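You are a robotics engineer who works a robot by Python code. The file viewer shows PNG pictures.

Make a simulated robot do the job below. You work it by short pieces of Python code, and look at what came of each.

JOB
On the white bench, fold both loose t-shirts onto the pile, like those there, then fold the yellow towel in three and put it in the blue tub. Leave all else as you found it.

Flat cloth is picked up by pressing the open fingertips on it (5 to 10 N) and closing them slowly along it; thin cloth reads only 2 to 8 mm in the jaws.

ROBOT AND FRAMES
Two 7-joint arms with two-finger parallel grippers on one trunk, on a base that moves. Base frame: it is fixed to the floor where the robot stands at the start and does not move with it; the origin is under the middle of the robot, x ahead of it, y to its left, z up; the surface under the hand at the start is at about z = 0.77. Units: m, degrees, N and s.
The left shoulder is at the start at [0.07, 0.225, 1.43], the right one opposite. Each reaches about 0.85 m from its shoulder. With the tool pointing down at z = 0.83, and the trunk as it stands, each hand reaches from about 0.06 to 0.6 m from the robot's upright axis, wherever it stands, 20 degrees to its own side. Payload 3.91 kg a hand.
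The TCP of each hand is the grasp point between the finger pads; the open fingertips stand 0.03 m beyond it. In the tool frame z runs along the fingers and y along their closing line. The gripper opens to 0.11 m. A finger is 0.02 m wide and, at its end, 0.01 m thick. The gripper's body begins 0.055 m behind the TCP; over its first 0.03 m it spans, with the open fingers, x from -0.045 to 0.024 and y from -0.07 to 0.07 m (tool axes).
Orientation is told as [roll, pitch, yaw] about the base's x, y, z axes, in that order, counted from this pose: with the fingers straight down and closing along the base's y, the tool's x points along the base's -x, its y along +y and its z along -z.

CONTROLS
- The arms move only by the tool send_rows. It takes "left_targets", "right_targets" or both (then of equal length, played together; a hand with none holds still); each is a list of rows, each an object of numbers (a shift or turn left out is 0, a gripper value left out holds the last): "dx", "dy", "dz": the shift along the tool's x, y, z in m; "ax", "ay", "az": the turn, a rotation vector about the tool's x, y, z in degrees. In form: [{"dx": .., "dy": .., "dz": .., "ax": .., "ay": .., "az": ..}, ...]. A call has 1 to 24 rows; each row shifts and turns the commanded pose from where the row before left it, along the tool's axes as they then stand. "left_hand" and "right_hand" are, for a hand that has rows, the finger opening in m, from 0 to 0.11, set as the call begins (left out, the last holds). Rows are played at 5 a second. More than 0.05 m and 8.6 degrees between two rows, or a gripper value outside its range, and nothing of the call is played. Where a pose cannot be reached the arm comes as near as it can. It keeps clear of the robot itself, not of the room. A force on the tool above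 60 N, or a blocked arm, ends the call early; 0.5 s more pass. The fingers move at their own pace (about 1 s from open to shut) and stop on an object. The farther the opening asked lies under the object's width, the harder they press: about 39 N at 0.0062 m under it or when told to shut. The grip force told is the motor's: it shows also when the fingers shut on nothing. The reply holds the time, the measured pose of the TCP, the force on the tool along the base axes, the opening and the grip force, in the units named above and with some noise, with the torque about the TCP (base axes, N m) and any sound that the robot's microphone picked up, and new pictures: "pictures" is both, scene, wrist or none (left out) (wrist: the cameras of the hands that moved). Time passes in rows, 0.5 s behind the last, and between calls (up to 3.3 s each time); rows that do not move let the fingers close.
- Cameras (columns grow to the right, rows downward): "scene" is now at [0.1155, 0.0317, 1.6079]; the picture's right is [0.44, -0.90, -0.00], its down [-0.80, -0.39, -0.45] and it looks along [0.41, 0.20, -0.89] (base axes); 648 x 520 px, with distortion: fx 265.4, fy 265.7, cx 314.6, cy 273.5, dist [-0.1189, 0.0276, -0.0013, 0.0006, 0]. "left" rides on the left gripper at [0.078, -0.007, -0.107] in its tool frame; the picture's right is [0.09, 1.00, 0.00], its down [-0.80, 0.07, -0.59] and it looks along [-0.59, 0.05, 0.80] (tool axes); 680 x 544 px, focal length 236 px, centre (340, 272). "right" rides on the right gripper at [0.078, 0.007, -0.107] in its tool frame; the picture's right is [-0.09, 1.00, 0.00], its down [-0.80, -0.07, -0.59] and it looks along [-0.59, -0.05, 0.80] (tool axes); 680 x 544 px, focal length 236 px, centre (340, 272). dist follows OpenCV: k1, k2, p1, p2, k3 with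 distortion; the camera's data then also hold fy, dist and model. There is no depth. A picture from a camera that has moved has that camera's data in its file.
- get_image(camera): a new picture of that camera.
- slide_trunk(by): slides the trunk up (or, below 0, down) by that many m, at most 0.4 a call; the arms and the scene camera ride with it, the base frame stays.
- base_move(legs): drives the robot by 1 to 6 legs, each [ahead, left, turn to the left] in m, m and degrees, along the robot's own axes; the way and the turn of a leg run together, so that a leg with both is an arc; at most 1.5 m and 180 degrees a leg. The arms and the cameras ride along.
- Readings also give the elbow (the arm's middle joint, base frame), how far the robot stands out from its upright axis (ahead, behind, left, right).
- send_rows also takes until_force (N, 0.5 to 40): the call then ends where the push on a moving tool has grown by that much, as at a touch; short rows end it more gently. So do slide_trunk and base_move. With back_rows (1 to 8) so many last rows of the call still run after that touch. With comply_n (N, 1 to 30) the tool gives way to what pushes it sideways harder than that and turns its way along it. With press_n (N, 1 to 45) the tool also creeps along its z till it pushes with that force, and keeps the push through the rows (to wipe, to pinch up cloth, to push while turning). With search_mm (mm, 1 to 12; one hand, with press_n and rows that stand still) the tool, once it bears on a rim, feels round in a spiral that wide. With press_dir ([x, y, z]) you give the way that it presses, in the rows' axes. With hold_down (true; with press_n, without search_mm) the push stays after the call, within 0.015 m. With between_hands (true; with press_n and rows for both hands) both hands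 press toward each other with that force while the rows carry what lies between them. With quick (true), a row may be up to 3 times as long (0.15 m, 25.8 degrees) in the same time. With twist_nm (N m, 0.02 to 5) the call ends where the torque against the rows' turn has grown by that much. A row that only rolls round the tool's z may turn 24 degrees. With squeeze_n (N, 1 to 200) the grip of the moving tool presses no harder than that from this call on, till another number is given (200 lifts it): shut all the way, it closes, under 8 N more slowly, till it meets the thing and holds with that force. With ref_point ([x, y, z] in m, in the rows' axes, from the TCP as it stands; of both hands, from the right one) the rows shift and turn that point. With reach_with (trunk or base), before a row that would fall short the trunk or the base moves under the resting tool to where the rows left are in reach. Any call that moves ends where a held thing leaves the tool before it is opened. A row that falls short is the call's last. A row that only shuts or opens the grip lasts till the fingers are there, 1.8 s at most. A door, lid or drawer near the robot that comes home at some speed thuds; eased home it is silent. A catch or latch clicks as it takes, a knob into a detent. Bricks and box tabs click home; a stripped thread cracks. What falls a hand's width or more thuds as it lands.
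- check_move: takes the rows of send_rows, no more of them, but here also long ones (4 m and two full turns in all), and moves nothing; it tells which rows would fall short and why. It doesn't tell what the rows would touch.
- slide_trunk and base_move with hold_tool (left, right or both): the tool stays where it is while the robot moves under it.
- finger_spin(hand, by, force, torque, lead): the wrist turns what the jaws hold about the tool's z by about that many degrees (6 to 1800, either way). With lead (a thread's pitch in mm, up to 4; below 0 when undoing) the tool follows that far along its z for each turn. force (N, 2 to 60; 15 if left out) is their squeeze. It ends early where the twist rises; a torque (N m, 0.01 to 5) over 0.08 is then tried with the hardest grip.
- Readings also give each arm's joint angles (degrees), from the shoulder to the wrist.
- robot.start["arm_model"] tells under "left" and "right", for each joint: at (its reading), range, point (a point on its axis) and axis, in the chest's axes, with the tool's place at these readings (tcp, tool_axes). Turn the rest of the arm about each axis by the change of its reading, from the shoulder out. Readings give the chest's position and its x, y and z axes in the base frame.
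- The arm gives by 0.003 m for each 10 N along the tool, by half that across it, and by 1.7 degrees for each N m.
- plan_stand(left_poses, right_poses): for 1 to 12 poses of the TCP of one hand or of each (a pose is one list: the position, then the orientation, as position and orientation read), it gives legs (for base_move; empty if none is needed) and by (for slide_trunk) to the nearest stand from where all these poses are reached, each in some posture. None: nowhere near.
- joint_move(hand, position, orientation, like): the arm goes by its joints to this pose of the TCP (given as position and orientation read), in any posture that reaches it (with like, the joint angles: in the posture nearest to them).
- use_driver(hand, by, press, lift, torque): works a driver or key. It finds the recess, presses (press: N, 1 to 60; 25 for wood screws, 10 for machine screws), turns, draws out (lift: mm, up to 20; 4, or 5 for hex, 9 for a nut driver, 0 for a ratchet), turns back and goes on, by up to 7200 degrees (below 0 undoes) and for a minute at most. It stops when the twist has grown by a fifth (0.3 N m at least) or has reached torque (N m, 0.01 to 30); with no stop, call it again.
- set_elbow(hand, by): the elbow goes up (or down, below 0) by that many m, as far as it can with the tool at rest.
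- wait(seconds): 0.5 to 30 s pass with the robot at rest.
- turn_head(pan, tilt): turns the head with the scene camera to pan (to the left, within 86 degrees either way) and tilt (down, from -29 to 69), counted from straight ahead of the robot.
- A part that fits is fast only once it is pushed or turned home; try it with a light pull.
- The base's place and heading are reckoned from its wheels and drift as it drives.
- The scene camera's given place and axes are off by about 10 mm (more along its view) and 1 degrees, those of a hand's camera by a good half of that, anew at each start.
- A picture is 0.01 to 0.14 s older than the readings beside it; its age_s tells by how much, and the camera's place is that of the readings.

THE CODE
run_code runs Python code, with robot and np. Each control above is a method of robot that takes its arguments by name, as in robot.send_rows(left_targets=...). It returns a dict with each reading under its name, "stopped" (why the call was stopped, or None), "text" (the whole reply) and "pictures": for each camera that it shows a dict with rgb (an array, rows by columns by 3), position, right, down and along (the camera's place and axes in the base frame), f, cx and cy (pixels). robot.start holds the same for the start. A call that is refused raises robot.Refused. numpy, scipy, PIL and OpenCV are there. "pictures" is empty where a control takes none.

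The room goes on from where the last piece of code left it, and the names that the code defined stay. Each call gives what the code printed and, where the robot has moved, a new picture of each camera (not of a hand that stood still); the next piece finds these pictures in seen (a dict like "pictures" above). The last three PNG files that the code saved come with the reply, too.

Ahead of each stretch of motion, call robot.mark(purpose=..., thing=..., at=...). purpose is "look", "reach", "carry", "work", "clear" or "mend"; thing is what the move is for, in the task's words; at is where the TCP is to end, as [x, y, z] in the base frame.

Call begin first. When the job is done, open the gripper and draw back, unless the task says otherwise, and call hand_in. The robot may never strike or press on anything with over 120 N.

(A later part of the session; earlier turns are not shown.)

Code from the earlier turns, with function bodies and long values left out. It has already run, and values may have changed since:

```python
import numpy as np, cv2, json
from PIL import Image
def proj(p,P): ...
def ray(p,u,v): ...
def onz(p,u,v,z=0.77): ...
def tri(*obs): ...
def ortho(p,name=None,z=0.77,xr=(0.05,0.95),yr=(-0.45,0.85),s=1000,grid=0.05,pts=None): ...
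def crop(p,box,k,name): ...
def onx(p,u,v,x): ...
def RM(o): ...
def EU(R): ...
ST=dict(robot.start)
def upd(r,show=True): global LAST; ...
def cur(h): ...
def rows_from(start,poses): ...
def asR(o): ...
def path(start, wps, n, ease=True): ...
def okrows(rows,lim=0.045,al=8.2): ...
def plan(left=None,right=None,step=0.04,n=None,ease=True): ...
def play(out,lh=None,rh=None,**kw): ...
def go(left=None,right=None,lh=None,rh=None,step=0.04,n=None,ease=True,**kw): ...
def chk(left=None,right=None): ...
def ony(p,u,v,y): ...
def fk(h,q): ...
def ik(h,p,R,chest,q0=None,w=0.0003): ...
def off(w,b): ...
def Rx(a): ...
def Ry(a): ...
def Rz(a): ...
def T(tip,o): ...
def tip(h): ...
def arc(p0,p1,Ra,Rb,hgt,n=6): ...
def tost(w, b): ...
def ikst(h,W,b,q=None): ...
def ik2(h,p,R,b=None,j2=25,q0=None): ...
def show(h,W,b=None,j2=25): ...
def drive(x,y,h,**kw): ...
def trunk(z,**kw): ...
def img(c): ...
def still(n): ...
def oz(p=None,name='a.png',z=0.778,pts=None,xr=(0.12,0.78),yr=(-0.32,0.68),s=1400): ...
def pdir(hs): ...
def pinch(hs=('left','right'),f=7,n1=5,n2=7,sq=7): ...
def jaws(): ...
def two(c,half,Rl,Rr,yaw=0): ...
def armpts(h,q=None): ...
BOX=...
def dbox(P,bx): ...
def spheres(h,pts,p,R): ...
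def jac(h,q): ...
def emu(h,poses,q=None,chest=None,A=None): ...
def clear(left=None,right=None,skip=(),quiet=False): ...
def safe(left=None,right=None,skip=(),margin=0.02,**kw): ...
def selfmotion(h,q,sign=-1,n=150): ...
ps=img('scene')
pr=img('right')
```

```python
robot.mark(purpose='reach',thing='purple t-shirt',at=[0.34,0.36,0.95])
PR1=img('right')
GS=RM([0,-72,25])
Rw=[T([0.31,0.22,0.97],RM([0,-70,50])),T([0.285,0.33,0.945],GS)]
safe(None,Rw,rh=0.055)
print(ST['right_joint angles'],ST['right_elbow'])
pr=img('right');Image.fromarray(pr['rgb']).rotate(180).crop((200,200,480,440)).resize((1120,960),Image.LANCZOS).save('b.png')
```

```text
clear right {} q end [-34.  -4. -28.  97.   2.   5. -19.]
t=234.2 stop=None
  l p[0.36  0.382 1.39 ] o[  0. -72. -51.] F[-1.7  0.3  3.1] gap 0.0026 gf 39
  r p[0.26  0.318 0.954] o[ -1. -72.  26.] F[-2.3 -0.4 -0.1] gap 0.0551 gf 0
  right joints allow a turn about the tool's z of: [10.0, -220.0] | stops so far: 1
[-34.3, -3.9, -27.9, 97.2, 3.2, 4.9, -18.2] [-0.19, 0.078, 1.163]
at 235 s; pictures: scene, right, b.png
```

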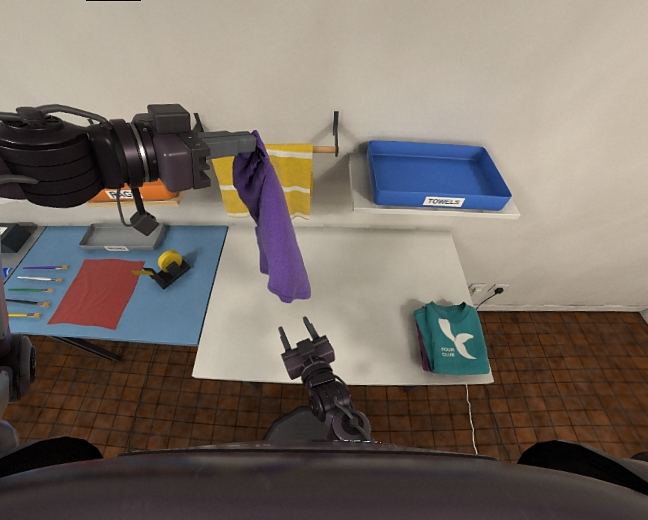

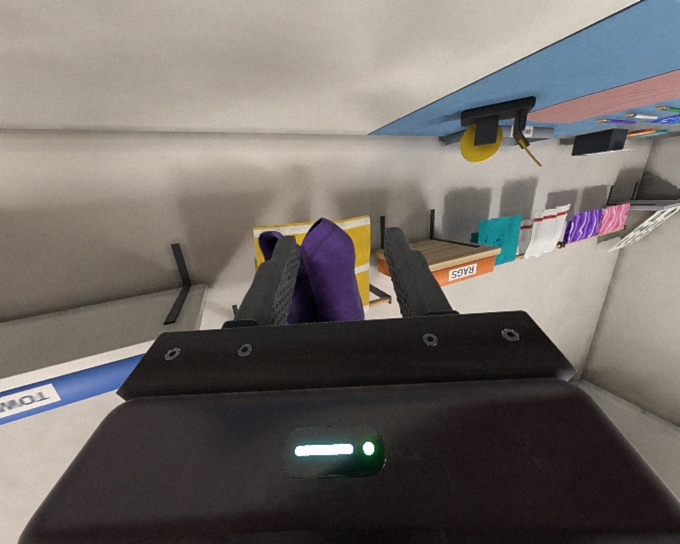

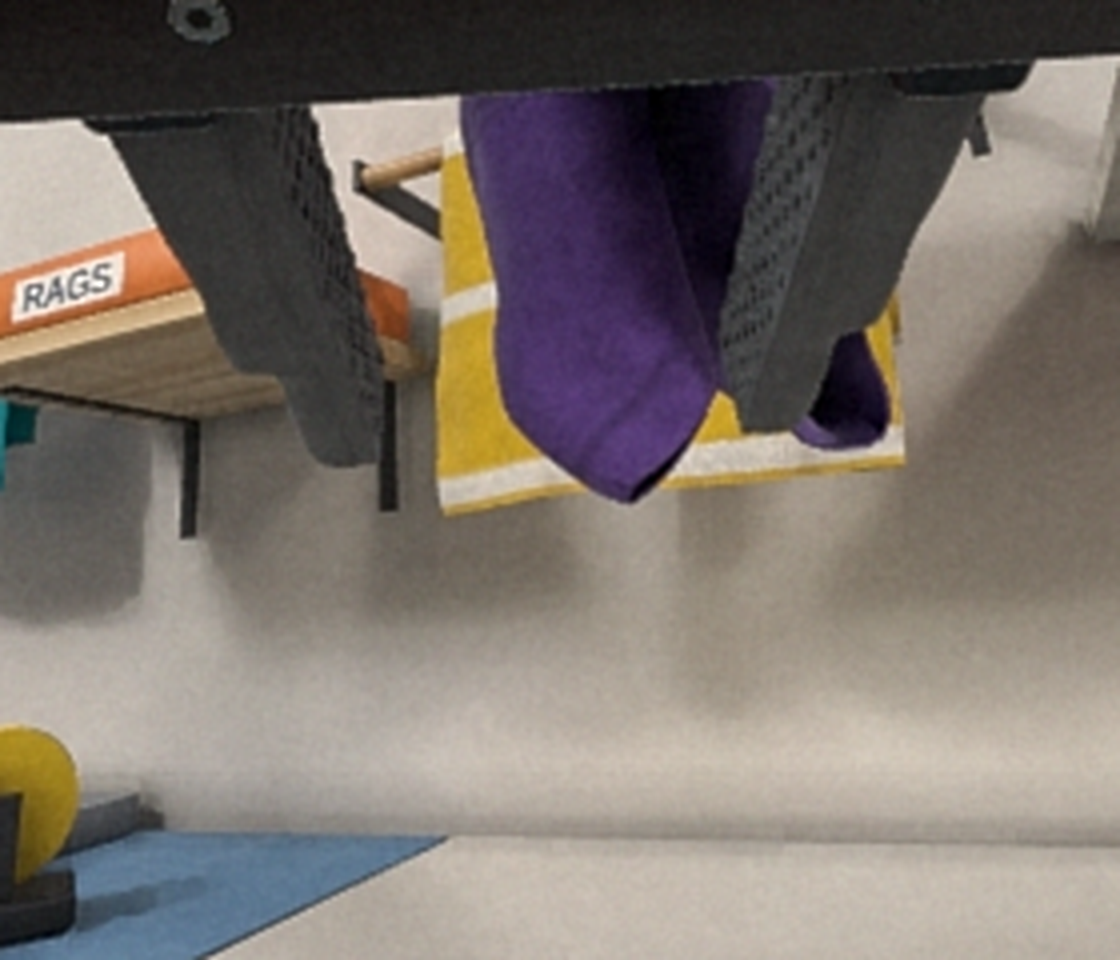

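```python
X,e=tri((pr,321,218),(PR1,381,146));print(X,e)
print(tri((pr,269,232),(PR1,342,148)))
o,d=ray(pr,299.5,247);print('cuff right',o+d*np.linalg.norm(X-o));o,d=ray(pr,353,243);print('left bend',o+d*np.linalg.norm(X-o))
chk(None,[T(X+[0.012,0.005,0.012],GS)])
```

```text
[0.355 0.341 0.934] [0.0015, 0.0015]
(array([0.389, 0.296, 0.942]), [0.0013, 0.0013])
cuff right [0.358 0.318 0.957]
left bend [0.342 0.365 0.958]
every row is in reach
at 235 s; pictures: scene
```

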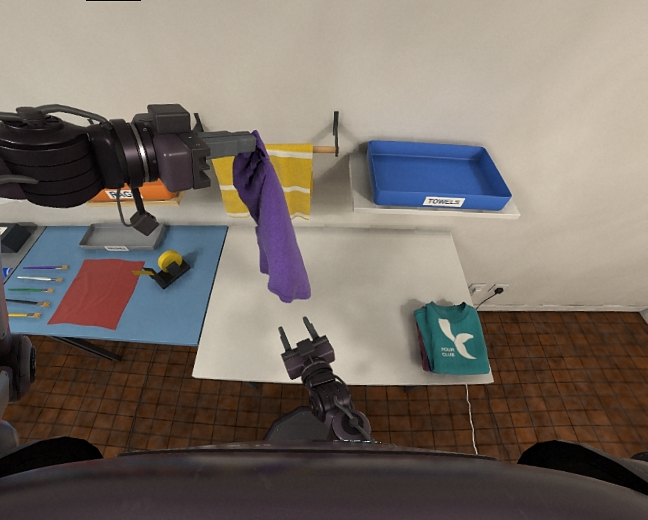

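```python
go(None,[T([0.315,0.326,0.957],GS),T([0.379,0.353,0.94],GS)],rh=0.058,step=0.025)
p1=img('right')
upd(robot.send_rows(right_targets=still(4),right_hand=0.0,squeeze_n=30))
p2=img('right')
o=Image.new('RGB',(1680,840))
for i,p in enumerate((p1,p2)):o.paste(Image.fromarray(p['rgb']).rotate(180).crop((220,200,460,440)).resize((840,840),Image.LANCZOS),(840*i,0))
o.save('b.png')
```

```text
t=236.2 stop=None
  l p[0.36  0.382 1.39 ] o[  0. -72. -51.] F[-0.9 -1.9  3.4] gap 0.0026 gf 39
  r p[0.352 0.342 0.949] o[  0. -72.  25.] F[-1.1 -1.3  0.3] gap 0.0581 gf 0
  right joints allow a turn about the tool's z of: [0.0, -250.0] | stops so far: 1
t=239.4 stop=None
  l p[0.36  0.382 1.39 ] o[  0. -72. -51.] F[-0.8 -1.8  2.9] gap 0.0026 gf 39
  r p[0.353 0.342 0.95 ] o[  1. -72.  24.] F[-0.9 -1.4 -0.3] gap 0.0029 gf 39
  right joints allow a turn about the tool's z of: [0.0, -250.0] | stops so far: 1
at 240 s; pictures: scene, right, b.png
```

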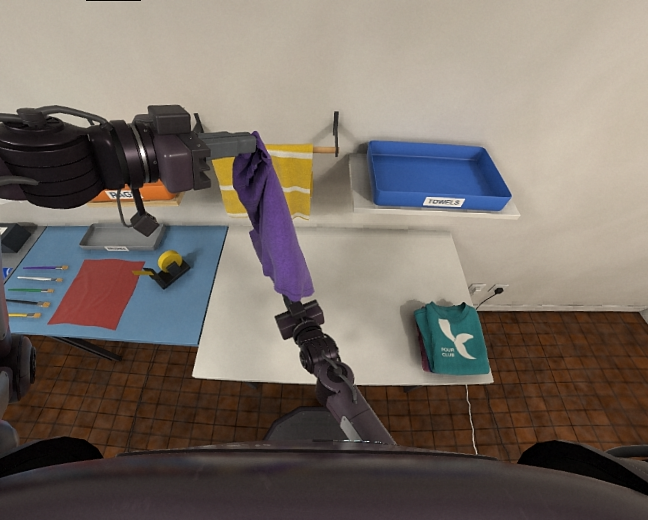

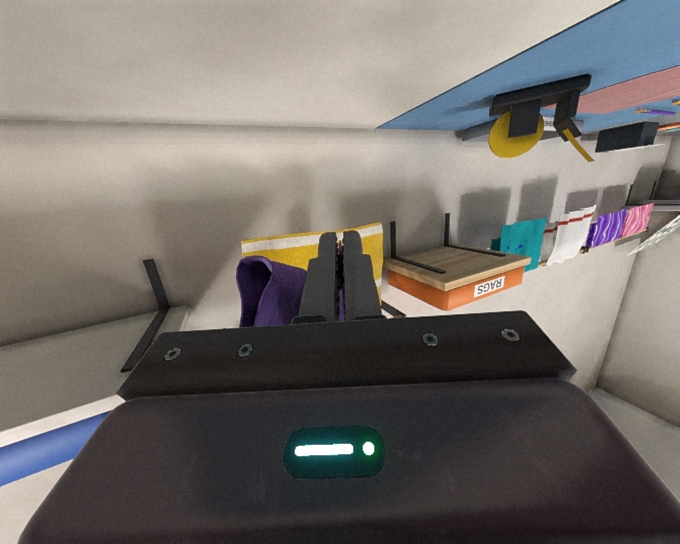

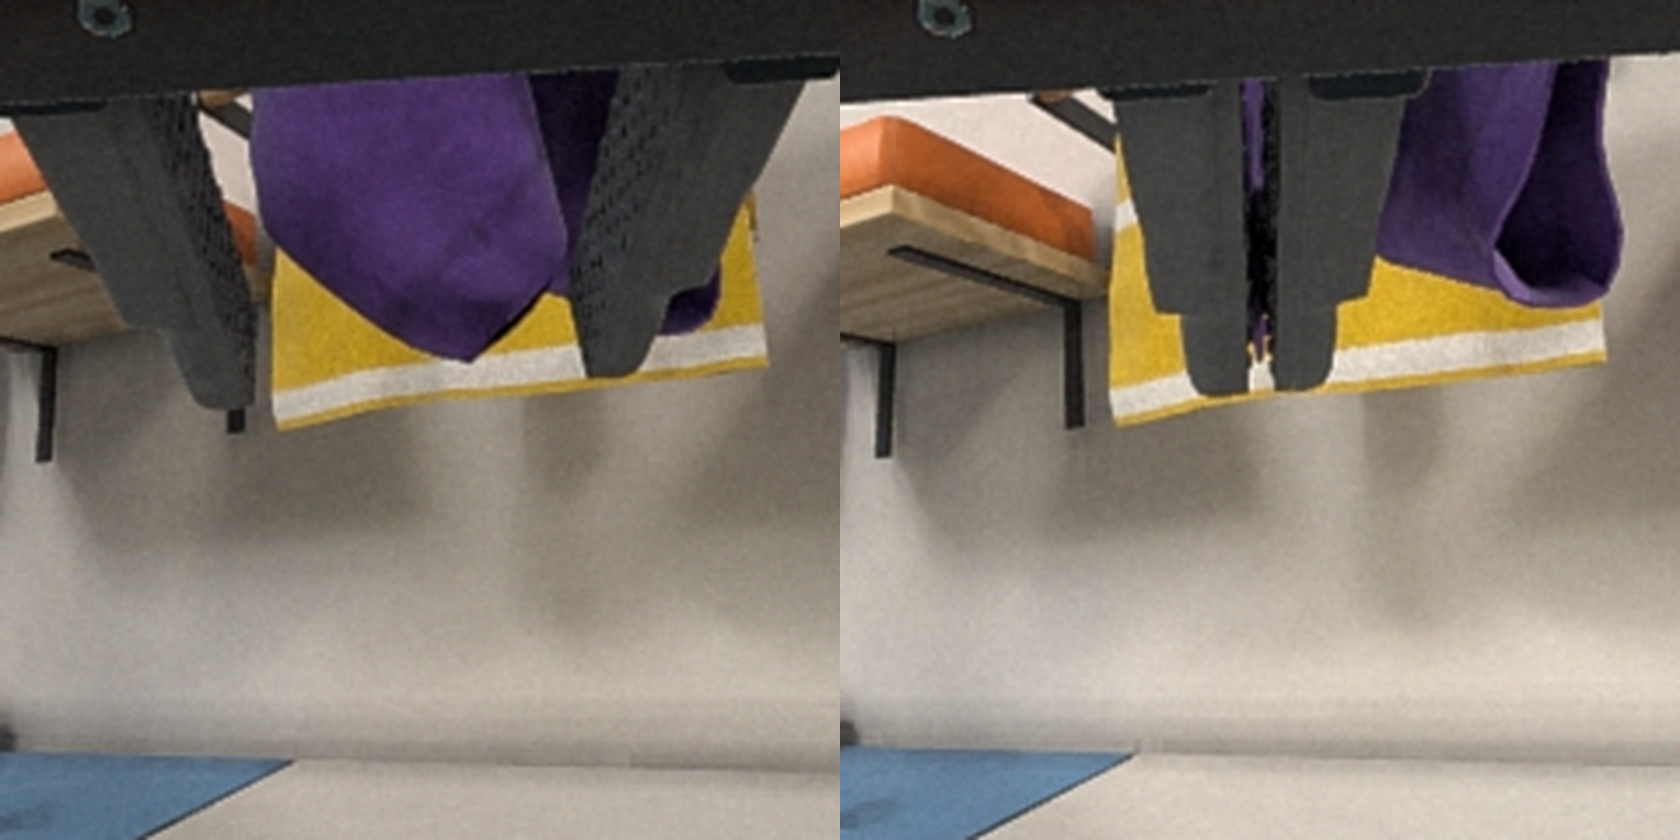

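```python
robot.mark(purpose='work',thing='purple t-shirt',at=[0.35,0.08,1.18])
CL=Ry(-15)@RM([0,-58,-75]);CR=Ry(-15)@RM([0,-50,70])
Lw=[T([0.385,0.42,1.34],RM([0,-70,-55])),T([0.37,0.49,1.25],RM([5,-65,-65])),T([0.36,0.51,1.17],CL)]
Rw=[T([0.29,0.29,1.0],RM([0,-68,35])),T([0.31,0.16,1.09],RM([-5,-60,55])),T([0.36,0.09,1.17],CR)]
a=path(cur('left'),Lw,12);b=path(cur('right'),Rw,12);print([round(float(np.linalg.norm(p[0]+0.03*p[1][:,2]-q[0]-0.01*q[1][:,2])),3) for p,q in zip(a,b)])
safe(Lw,Rw,step=0.03)
print(ST['left_joint angles'],ST['right_joint angles'])
crop(img('scene'),(150,150,470,350),4,'a.png')
```

```text
[0.419, 0.404, 0.389, 0.373, 0.36, 0.359, 0.368, 0.381, 0.395, 0.409, 0.423, 0.435]
 clear left {} q end [ -3.  55.  13. 107. -72.  21.  20.]
 clear right {} q end [ -5.  57.   8. 120. -62.   6.  35.]
t=244.9 stop=None
  l p[0.348 0.533 1.184] o[ 28. -59. -99.] F[ 0.9 -3.   1.7] gap 0.0025 gf 39
  r p[0.345 0.067 1.185] o[-24. -53.  89.] F[-1.  -0.2 -2.4] gap 0.0029 gf 39
  left joints allow a turn about the tool's z of: [210.0, -150.0] | right joints allow a turn about the tool's z of: [140.0, -220.0] | stops so far: 1
[-6.3, 57.8, 12.8, 108.4, -67.8, 22.3, 21.4] [-7.4, 58.1, 9.5, 121.4, -60.4, 6.5, 35.4]
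at 245 s; pictures: scene, right, left, a.png
```

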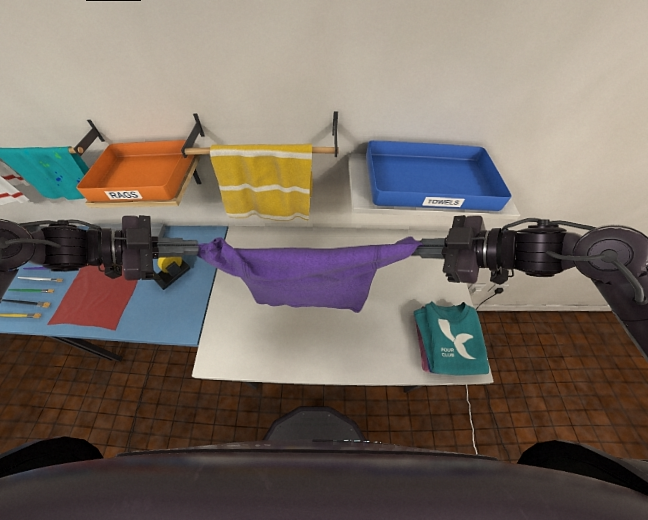

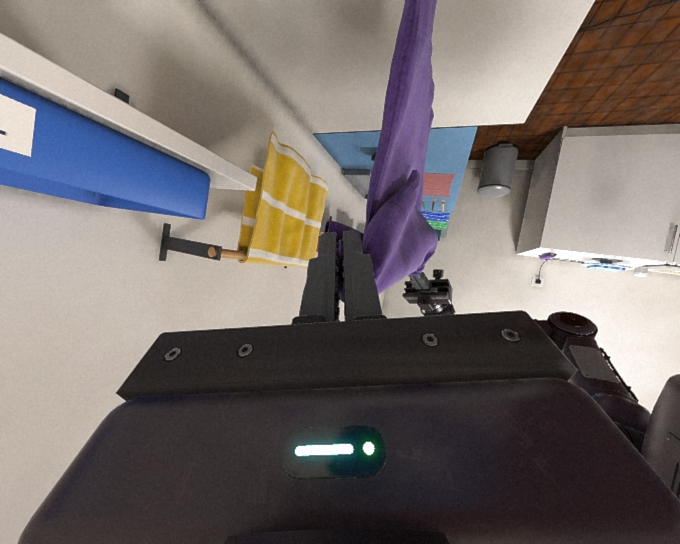

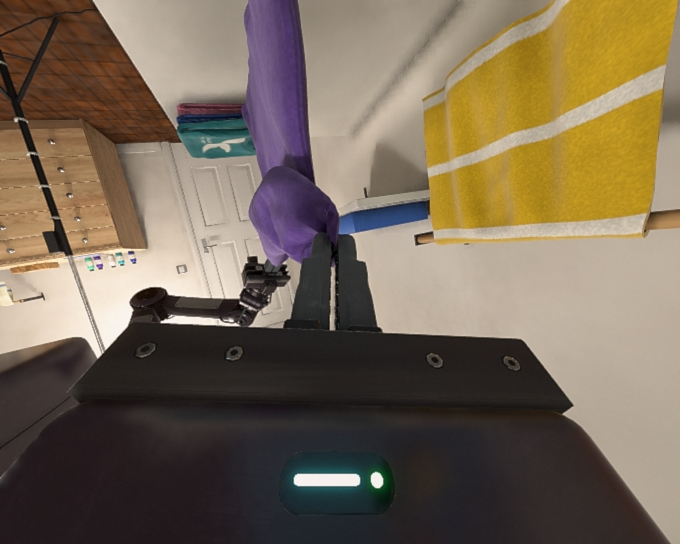

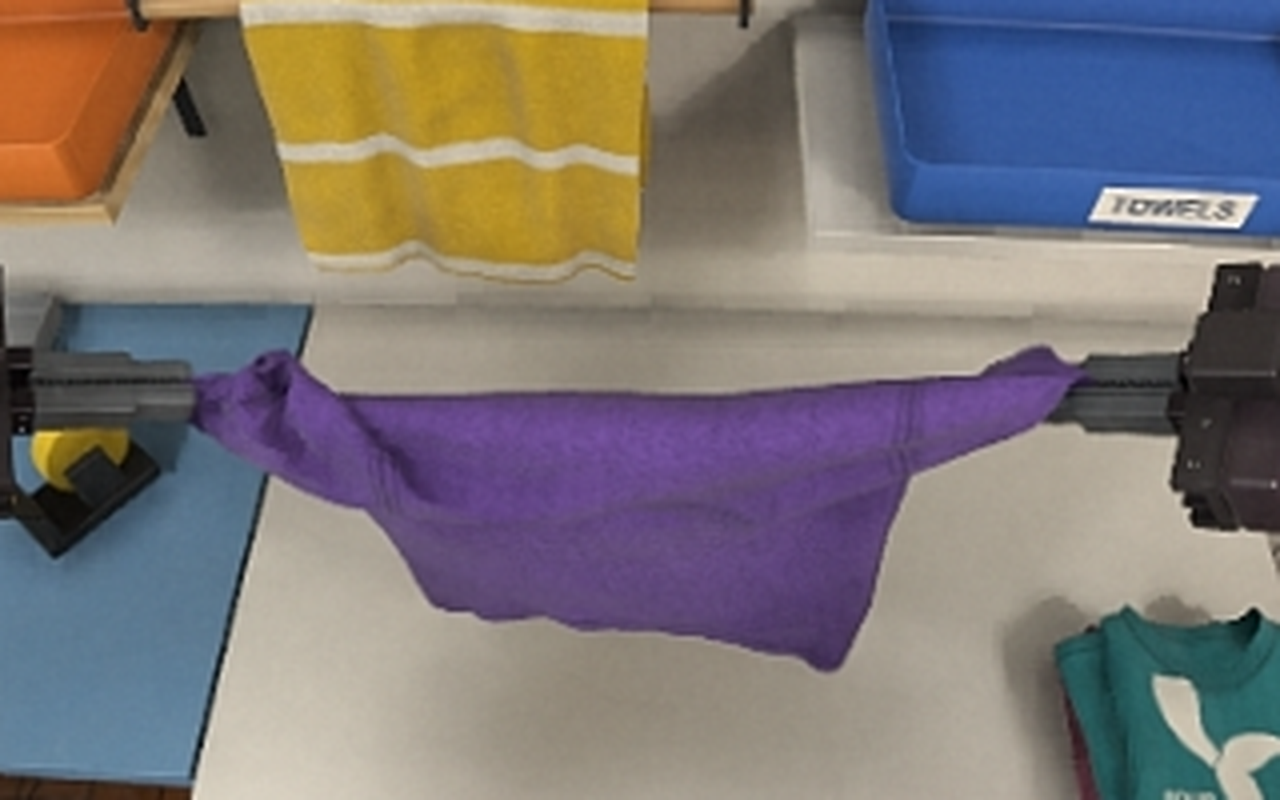

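```python
ps=img('scene');print('hem corners',[onx(ps,u,v,0.345) for u,v in[(258.5,301),(358,317)]])
CL=Ry(-28)@RM([0,-45,-80]);CR=Ry(-28)@RM([0,-42,80])
CL2=Ry(-10)@RM([0,-40,-85]);CR2=Ry(-10)@RM([0,-35,85])
yc=0.325
W=[two([0.42,yc,1.16],0.215,CL,CR),two([0.44,yc,1.10],0.217,CL,CR),two([0.40,yc,1.04],0.217,CL,CR),two([0.29,yc,0.955],0.217,Ry(-20)@RM([0,-42,-82]),Ry(-20)@RM([0,-38,82])),two([0.19,yc,0.905],0.217,CL2,CR2),two([0.105,yc,0.87],0.217,CL2,CR2)]
safe([w[0] for w in W],[w[1] for w in W],step=0.035)
print(ST['left_joint angles'],ST['right_joint angles'])
oz(None,'a.png',xr=(0.0,0.7),yr=(-0.1,0.7),s=1500)
```

```text
hem corners [array([0.345, 0.432, 0.938]), array([0.345, 0.138, 0.825])]
 clear left {} q end [-49.  59.  -1. 102. -39.  13. -16.]
 clear right {} q end [-38.  60. -24. 114. -24.  -8.  -8.]
t=251.9 stop=None
  l p[0.1   0.56  0.892] o[ 13. -40. -93.] F[ 0.2 -1.3  2.1] gap 0.0023 gf 40
  r p[0.099 0.09  0.894] o[-12. -35.  92.] F[ 0.6 -0.9 -0.8] gap 0.0029 gf 39
  left joints allow a turn about the tool's z of: [170.0, -210.0] | right joints allow a turn about the tool's z of: [210.0, -170.0] | stops so far: 1
[-48.9, 58.7, -1.5, 101.8, -39.0, 12.7, -15.6] [-38.3, 59.9, -23.2, 113.8, -24.8, -7.8, -7.9]
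at 252 s; pictures: scene, right, left, a.png
```

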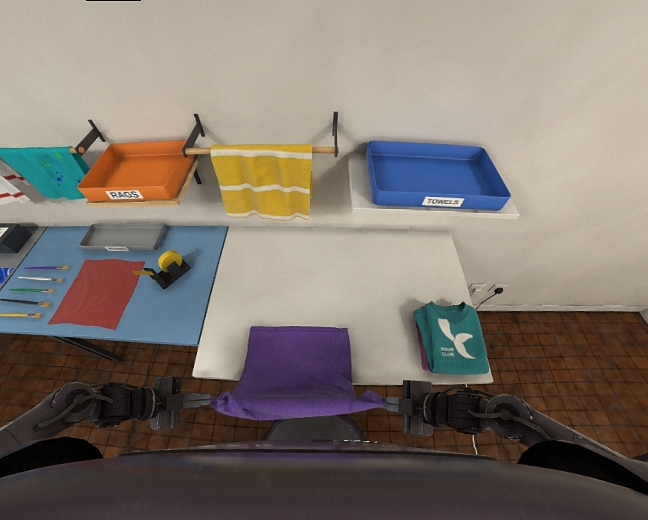

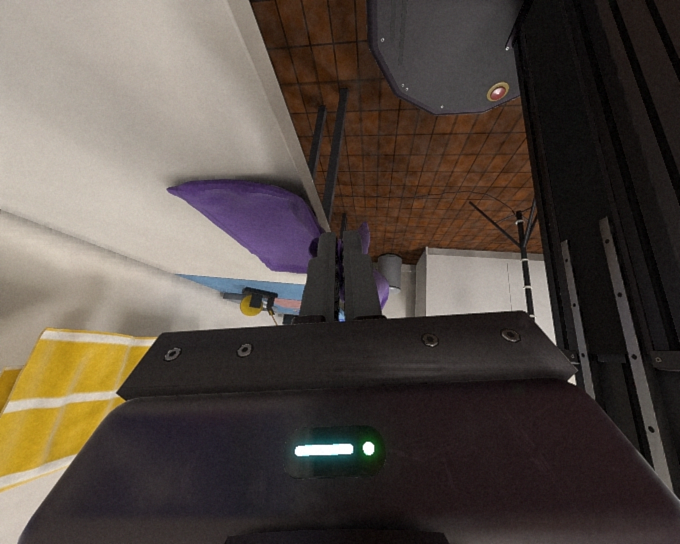

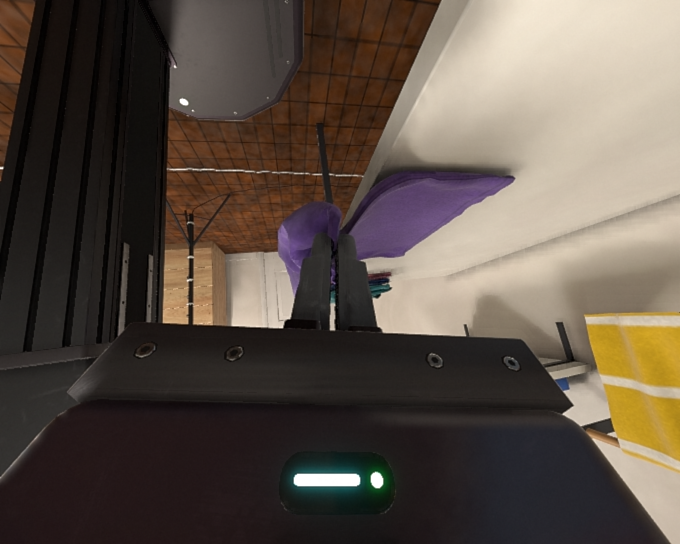

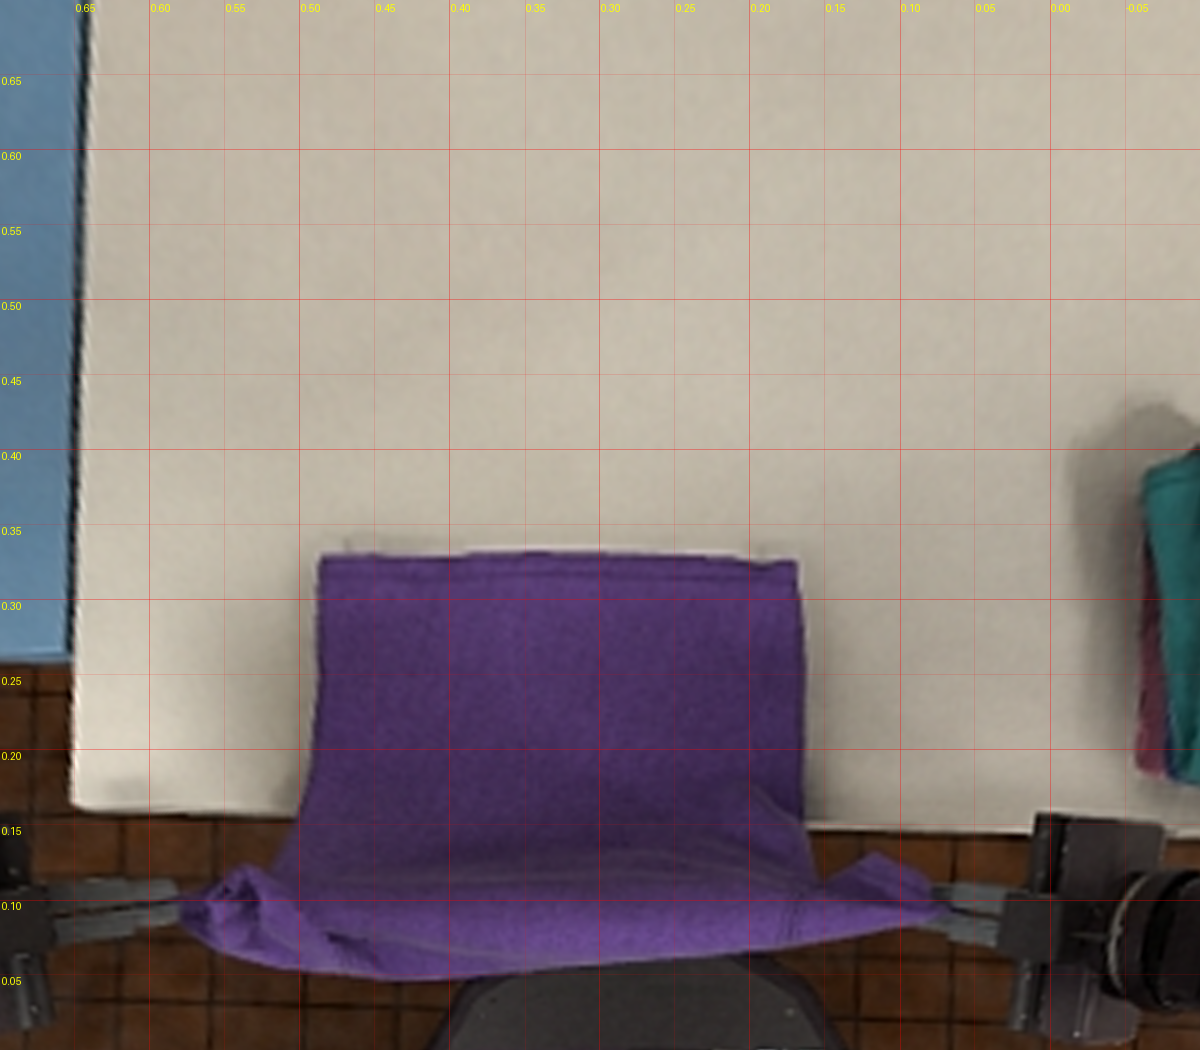

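```python
import inspect
ps=img('scene');crop(ps,(0,0,648,520),2.2,'s.png')
pl=img('left');pr=img('right')
o=Image.new('RGB',(1360,544));o.paste(Image.fromarray(pl['rgb']),(0,0));o.paste(Image.fromarray(pr['rgb']),(680,0));o.save('h.png')
oz(ps,'a.png',xr=(0.0,0.78))
print(BOX)
```

```text
{'shelf': ([0.52, -0.3, 1.075], [0.8, 0.19, 1.125]), 'tub': ([0.54, -0.245, 1.1], [0.78, 0.135, 1.17]), 'rail': ([0.632, 0.21, 1.185], [0.668, 0.64, 1.225]), 'brR': ([0.63, 0.215, 1.16], [0.8, 0.235, 1.25]), 'brL': ([0.63, 0.615, 1.16], [0.8, 0.635, 1.25]), 'towel': ([0.615, 0.285, 0.96], [0.68, 0.57, 1.23]), 'wall': ([0.775, -2, 0], [1, 2, 3]), 'bench': ([0.17, -0.29, 0.73], [0.78, 1.6, 0.771]), 'ragshelf': ([0.54, 0.68, 1.0], [0.8, 1.1, 1.17]), 'tape': ([0.46, 0.72, 0.77], [0.62, 0.92, 0.89]), 'pile': ([0.17, -0.245, 0.77], [0.41, -0.03, 0.855])}
at 252 s; pictures: s.png, h.png, a.png
```

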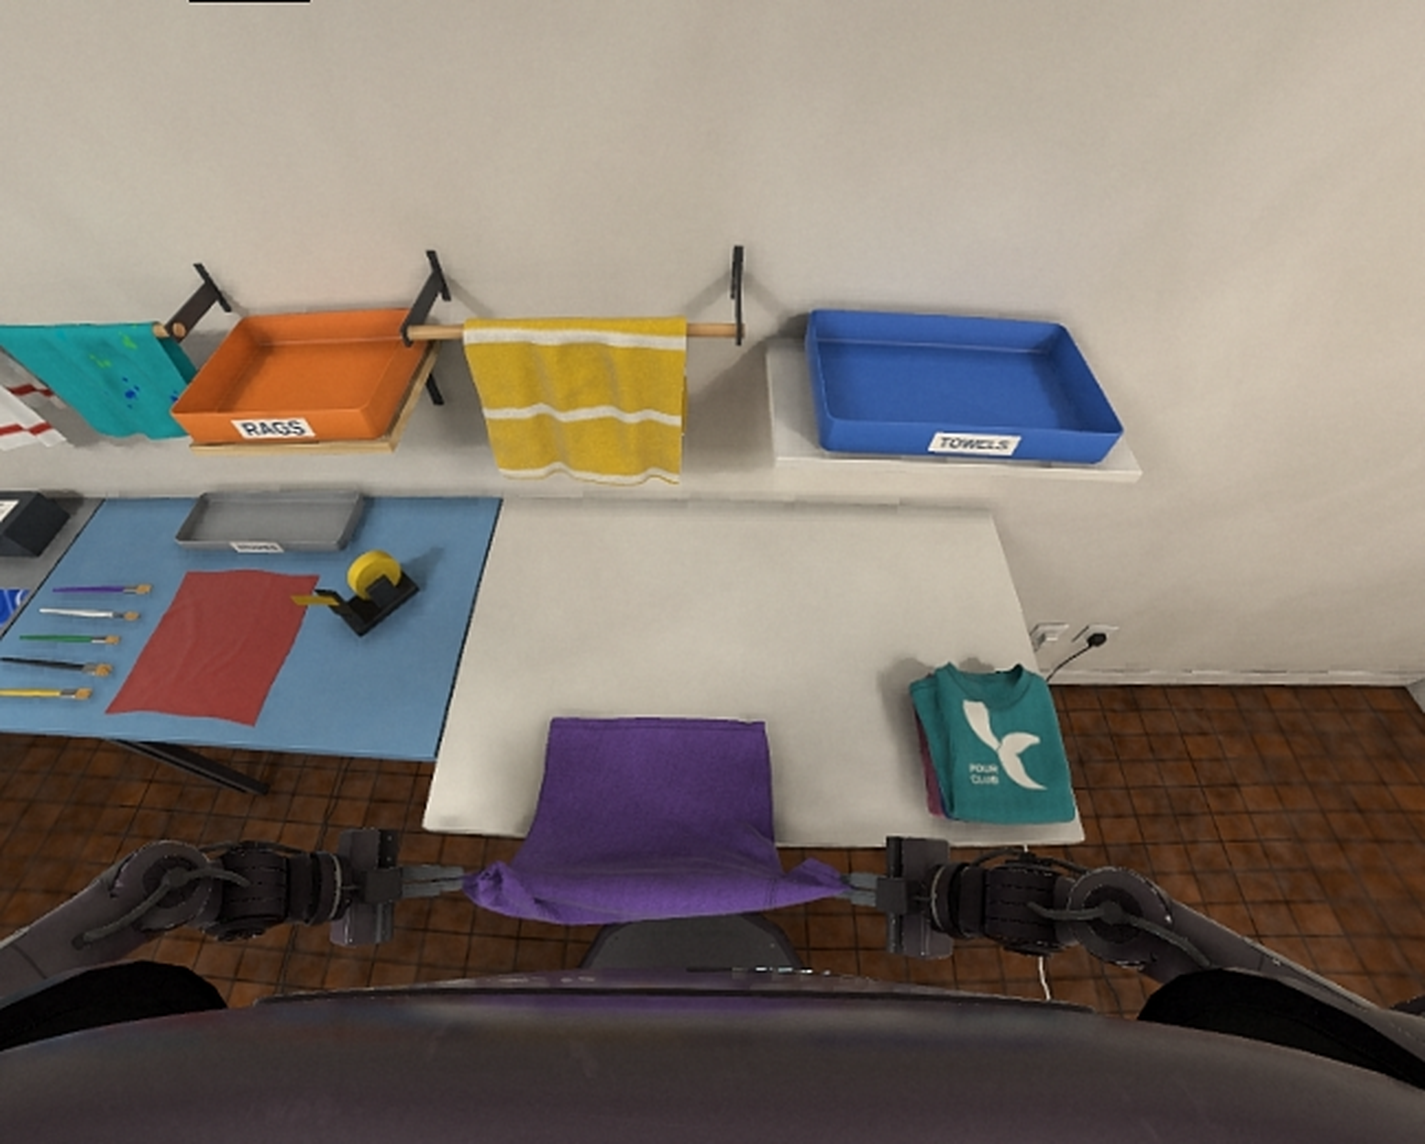

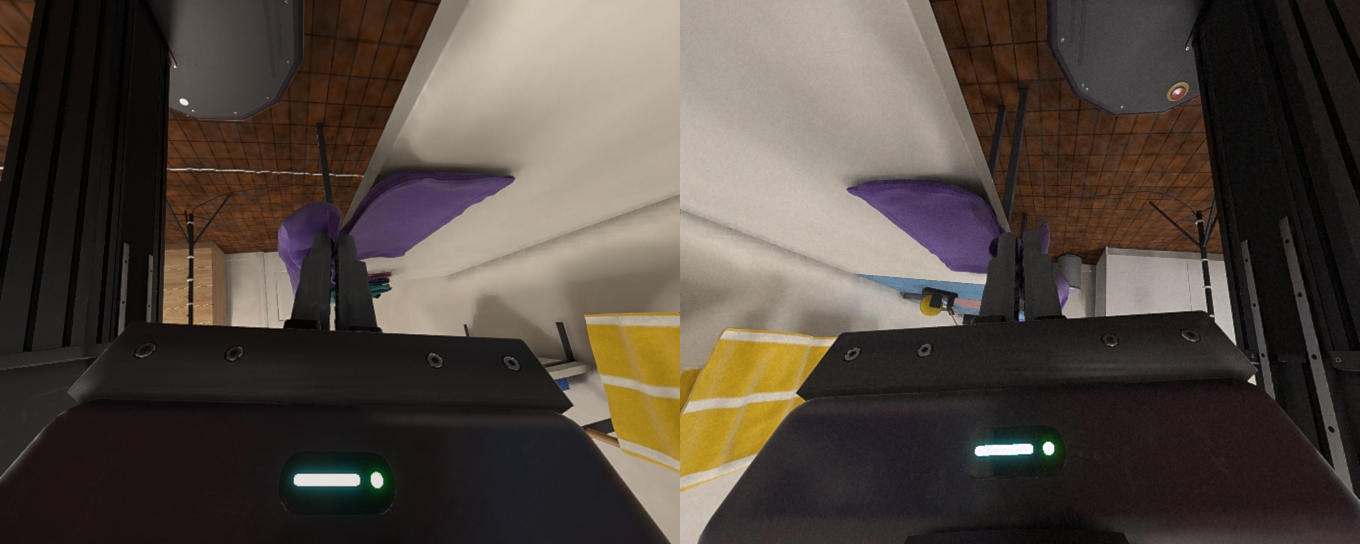

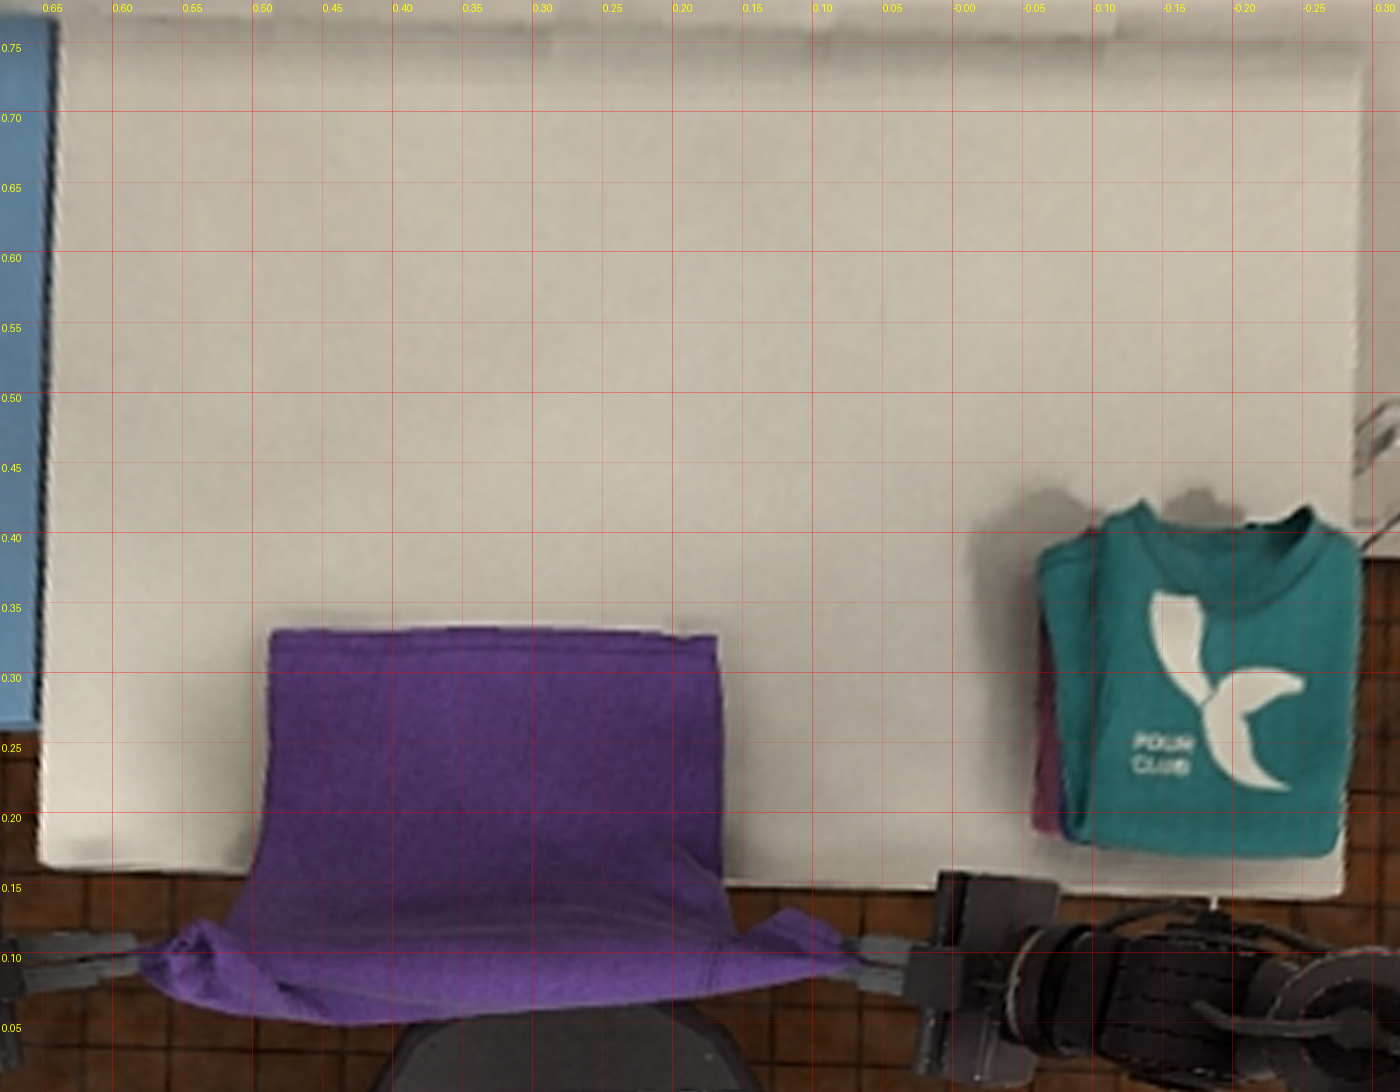

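```python
robot.mark(purpose='work',thing='purple t-shirt: lay the sleeves on the bench',at=[0.22,0.33,0.815])
CL3=Ry(-10)@RM([0,-35,-85]);CR3=Ry(-10)@RM([0,-28,85])
CL4=Ry(-10)@RM([0,-30,-85]);CR4=Ry(-10)@RM([0,-22,85])
W=[two([0.135,0.328,0.828],0.217,CL3,CR3),two([0.18,0.33,0.803],0.217,CL4,CR4),two([0.225,0.33,0.795],0.218,CL4,CR4)]
r=safe([w[0] for w in W],[w[1] for w in W],n=10,lh=0.0,rh=0.0,squeeze_n=30,margin=0.0)
ps=img('scene');oz(ps,'a.png',xr=(0.0,0.6))
pl=img('left');pr=img('right')
o=Image.new('RGB',(1360,544));o.paste(Image.fromarray(pl['rgb']),(0,0));o.paste(Image.fromarray(pr['rgb']),(680,0));o.save('h.png')
```

```text
clear left {} q end [-12.  47. -20.  80. -47.  -3. -19.]
 clear right {'pile': (0.014, 'cam', 29)} q end [-10.  40. -32.  92. -37. -27. -11.]
t=254.9 stop=None
  l p[0.219 0.563 0.821] o[ 12. -30. -91.] F[-2.9 -1.7  1.8] gap 0.0023 gf 39
  r p[0.22  0.101 0.822] o[-11. -22.  89.] F[-0.4 -0.8 -0.1] gap 0.0029 gf 39
  left joints allow a turn about the tool's z of: [180.0, -250.0] | right joints allow a turn about the tool's z of: [180.0, -190.0] | stops so far: 1
at 255 s; pictures: scene, right, left, a.png, h.png
```

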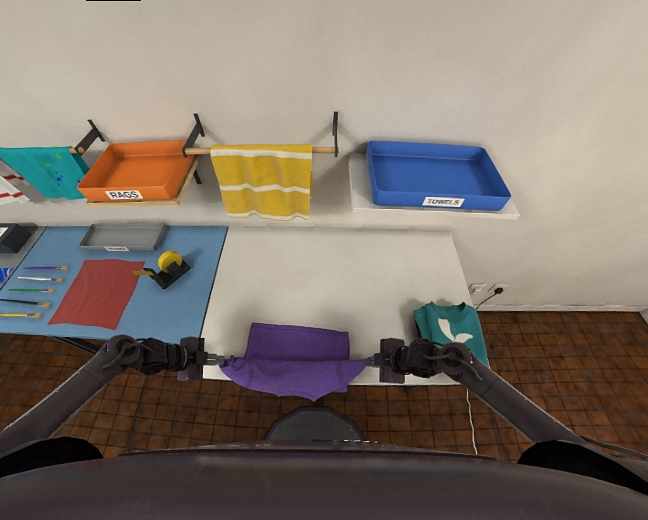

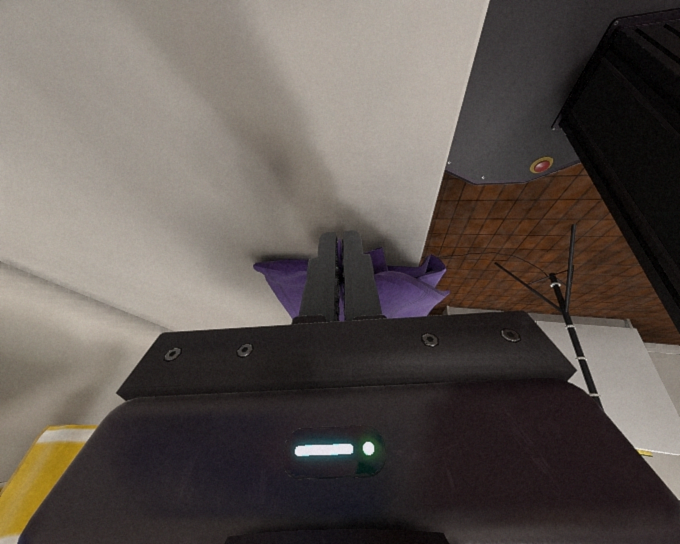

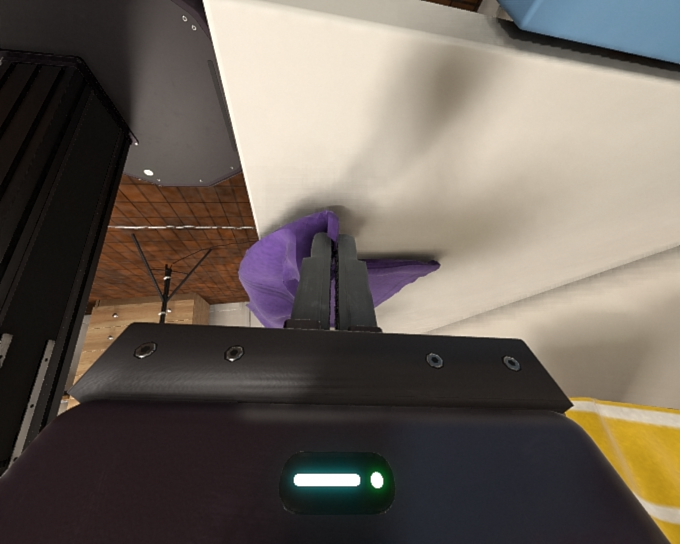

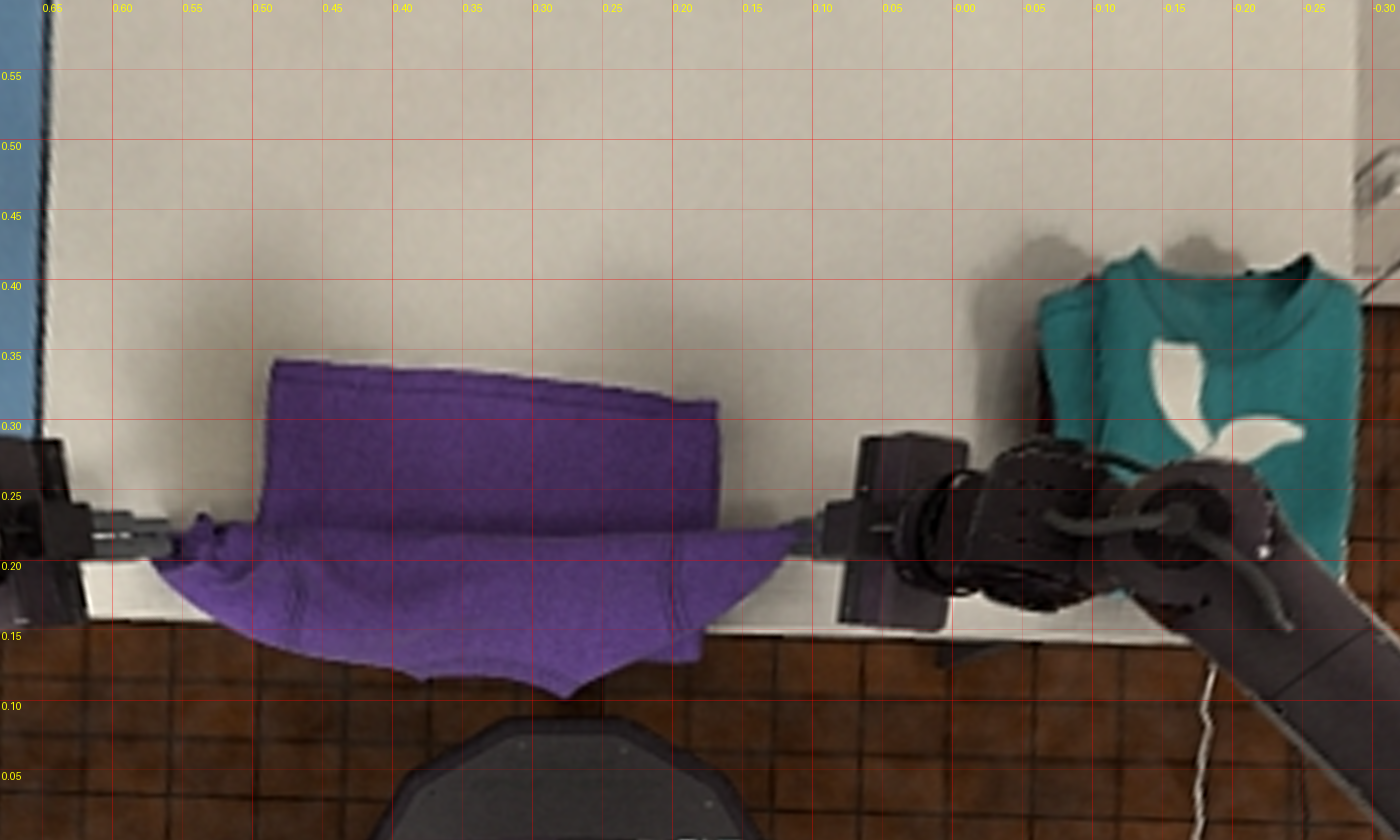

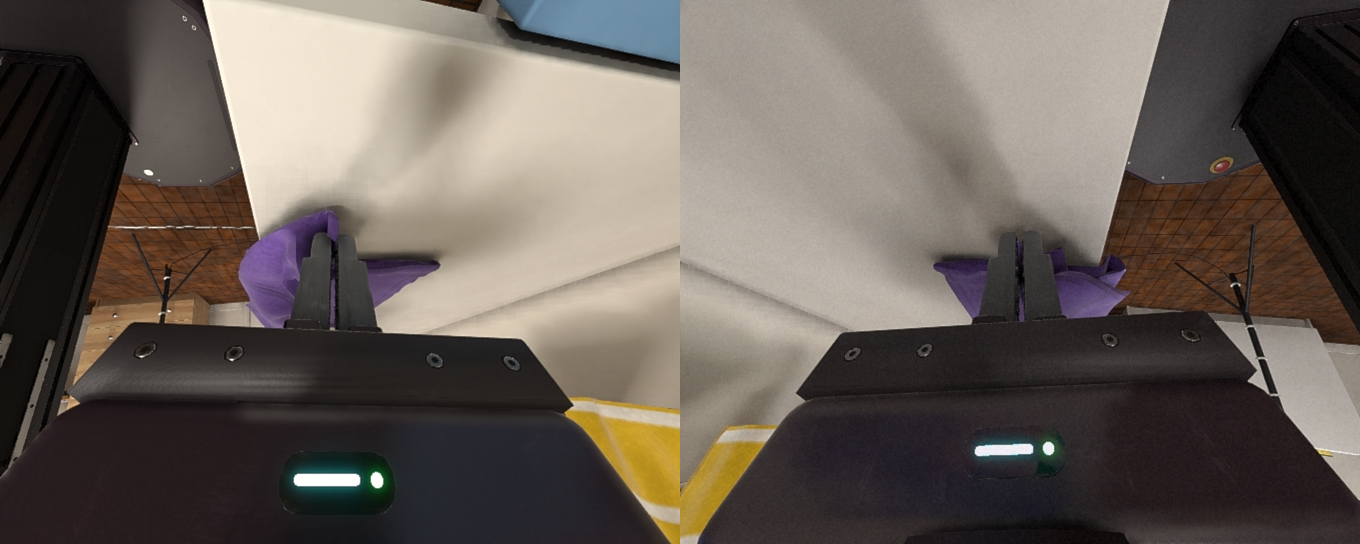

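```python
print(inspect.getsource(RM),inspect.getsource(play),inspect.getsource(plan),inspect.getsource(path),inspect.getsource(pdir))
PL=RM([-4,-20,0]);PR=RM([4,-20,0])
L=[T([0.228,0.556,0.835],Ry(-10)@RM([0,-24,-80])),T([0.28,0.52,0.85],RM([0,-20,-40])),T([0.333,0.476,0.802],PL)]
R=[T([0.228,0.106,0.835],Ry(-10)@RM([0,-18,80])),T([0.27,0.14,0.85],RM([0,-18,40])),T([0.305,0.18,0.802],PR)]
print(chk(L,R));clear(L,R)
```

```text
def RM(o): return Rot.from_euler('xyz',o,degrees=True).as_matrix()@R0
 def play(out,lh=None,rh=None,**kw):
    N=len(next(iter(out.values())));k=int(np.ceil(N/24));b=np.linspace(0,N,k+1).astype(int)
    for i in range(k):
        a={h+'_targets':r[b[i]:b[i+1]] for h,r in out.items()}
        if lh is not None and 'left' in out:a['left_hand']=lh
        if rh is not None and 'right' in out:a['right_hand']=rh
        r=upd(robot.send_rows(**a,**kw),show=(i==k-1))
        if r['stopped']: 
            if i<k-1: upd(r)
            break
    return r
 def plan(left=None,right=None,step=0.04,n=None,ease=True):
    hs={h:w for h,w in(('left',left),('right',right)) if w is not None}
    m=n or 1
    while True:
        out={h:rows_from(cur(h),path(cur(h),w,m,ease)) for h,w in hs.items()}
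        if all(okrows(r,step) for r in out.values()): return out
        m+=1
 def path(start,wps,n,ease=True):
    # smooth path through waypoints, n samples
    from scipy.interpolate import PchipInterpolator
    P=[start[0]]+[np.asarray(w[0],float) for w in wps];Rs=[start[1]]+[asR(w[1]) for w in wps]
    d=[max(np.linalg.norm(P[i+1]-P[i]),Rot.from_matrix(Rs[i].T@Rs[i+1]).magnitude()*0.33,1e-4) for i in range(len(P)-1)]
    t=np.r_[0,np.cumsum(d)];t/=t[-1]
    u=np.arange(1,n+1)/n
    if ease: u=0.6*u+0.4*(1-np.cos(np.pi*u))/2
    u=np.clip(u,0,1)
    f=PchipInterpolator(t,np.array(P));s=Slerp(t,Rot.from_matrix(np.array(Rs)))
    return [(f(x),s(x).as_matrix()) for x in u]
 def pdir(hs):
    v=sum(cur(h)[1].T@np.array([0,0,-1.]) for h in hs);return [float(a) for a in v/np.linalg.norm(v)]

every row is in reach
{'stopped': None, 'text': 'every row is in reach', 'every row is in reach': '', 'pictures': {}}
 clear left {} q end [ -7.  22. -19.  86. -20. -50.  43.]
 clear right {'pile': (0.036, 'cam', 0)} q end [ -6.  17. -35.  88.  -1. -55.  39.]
at 255 s; pictures: scene
```

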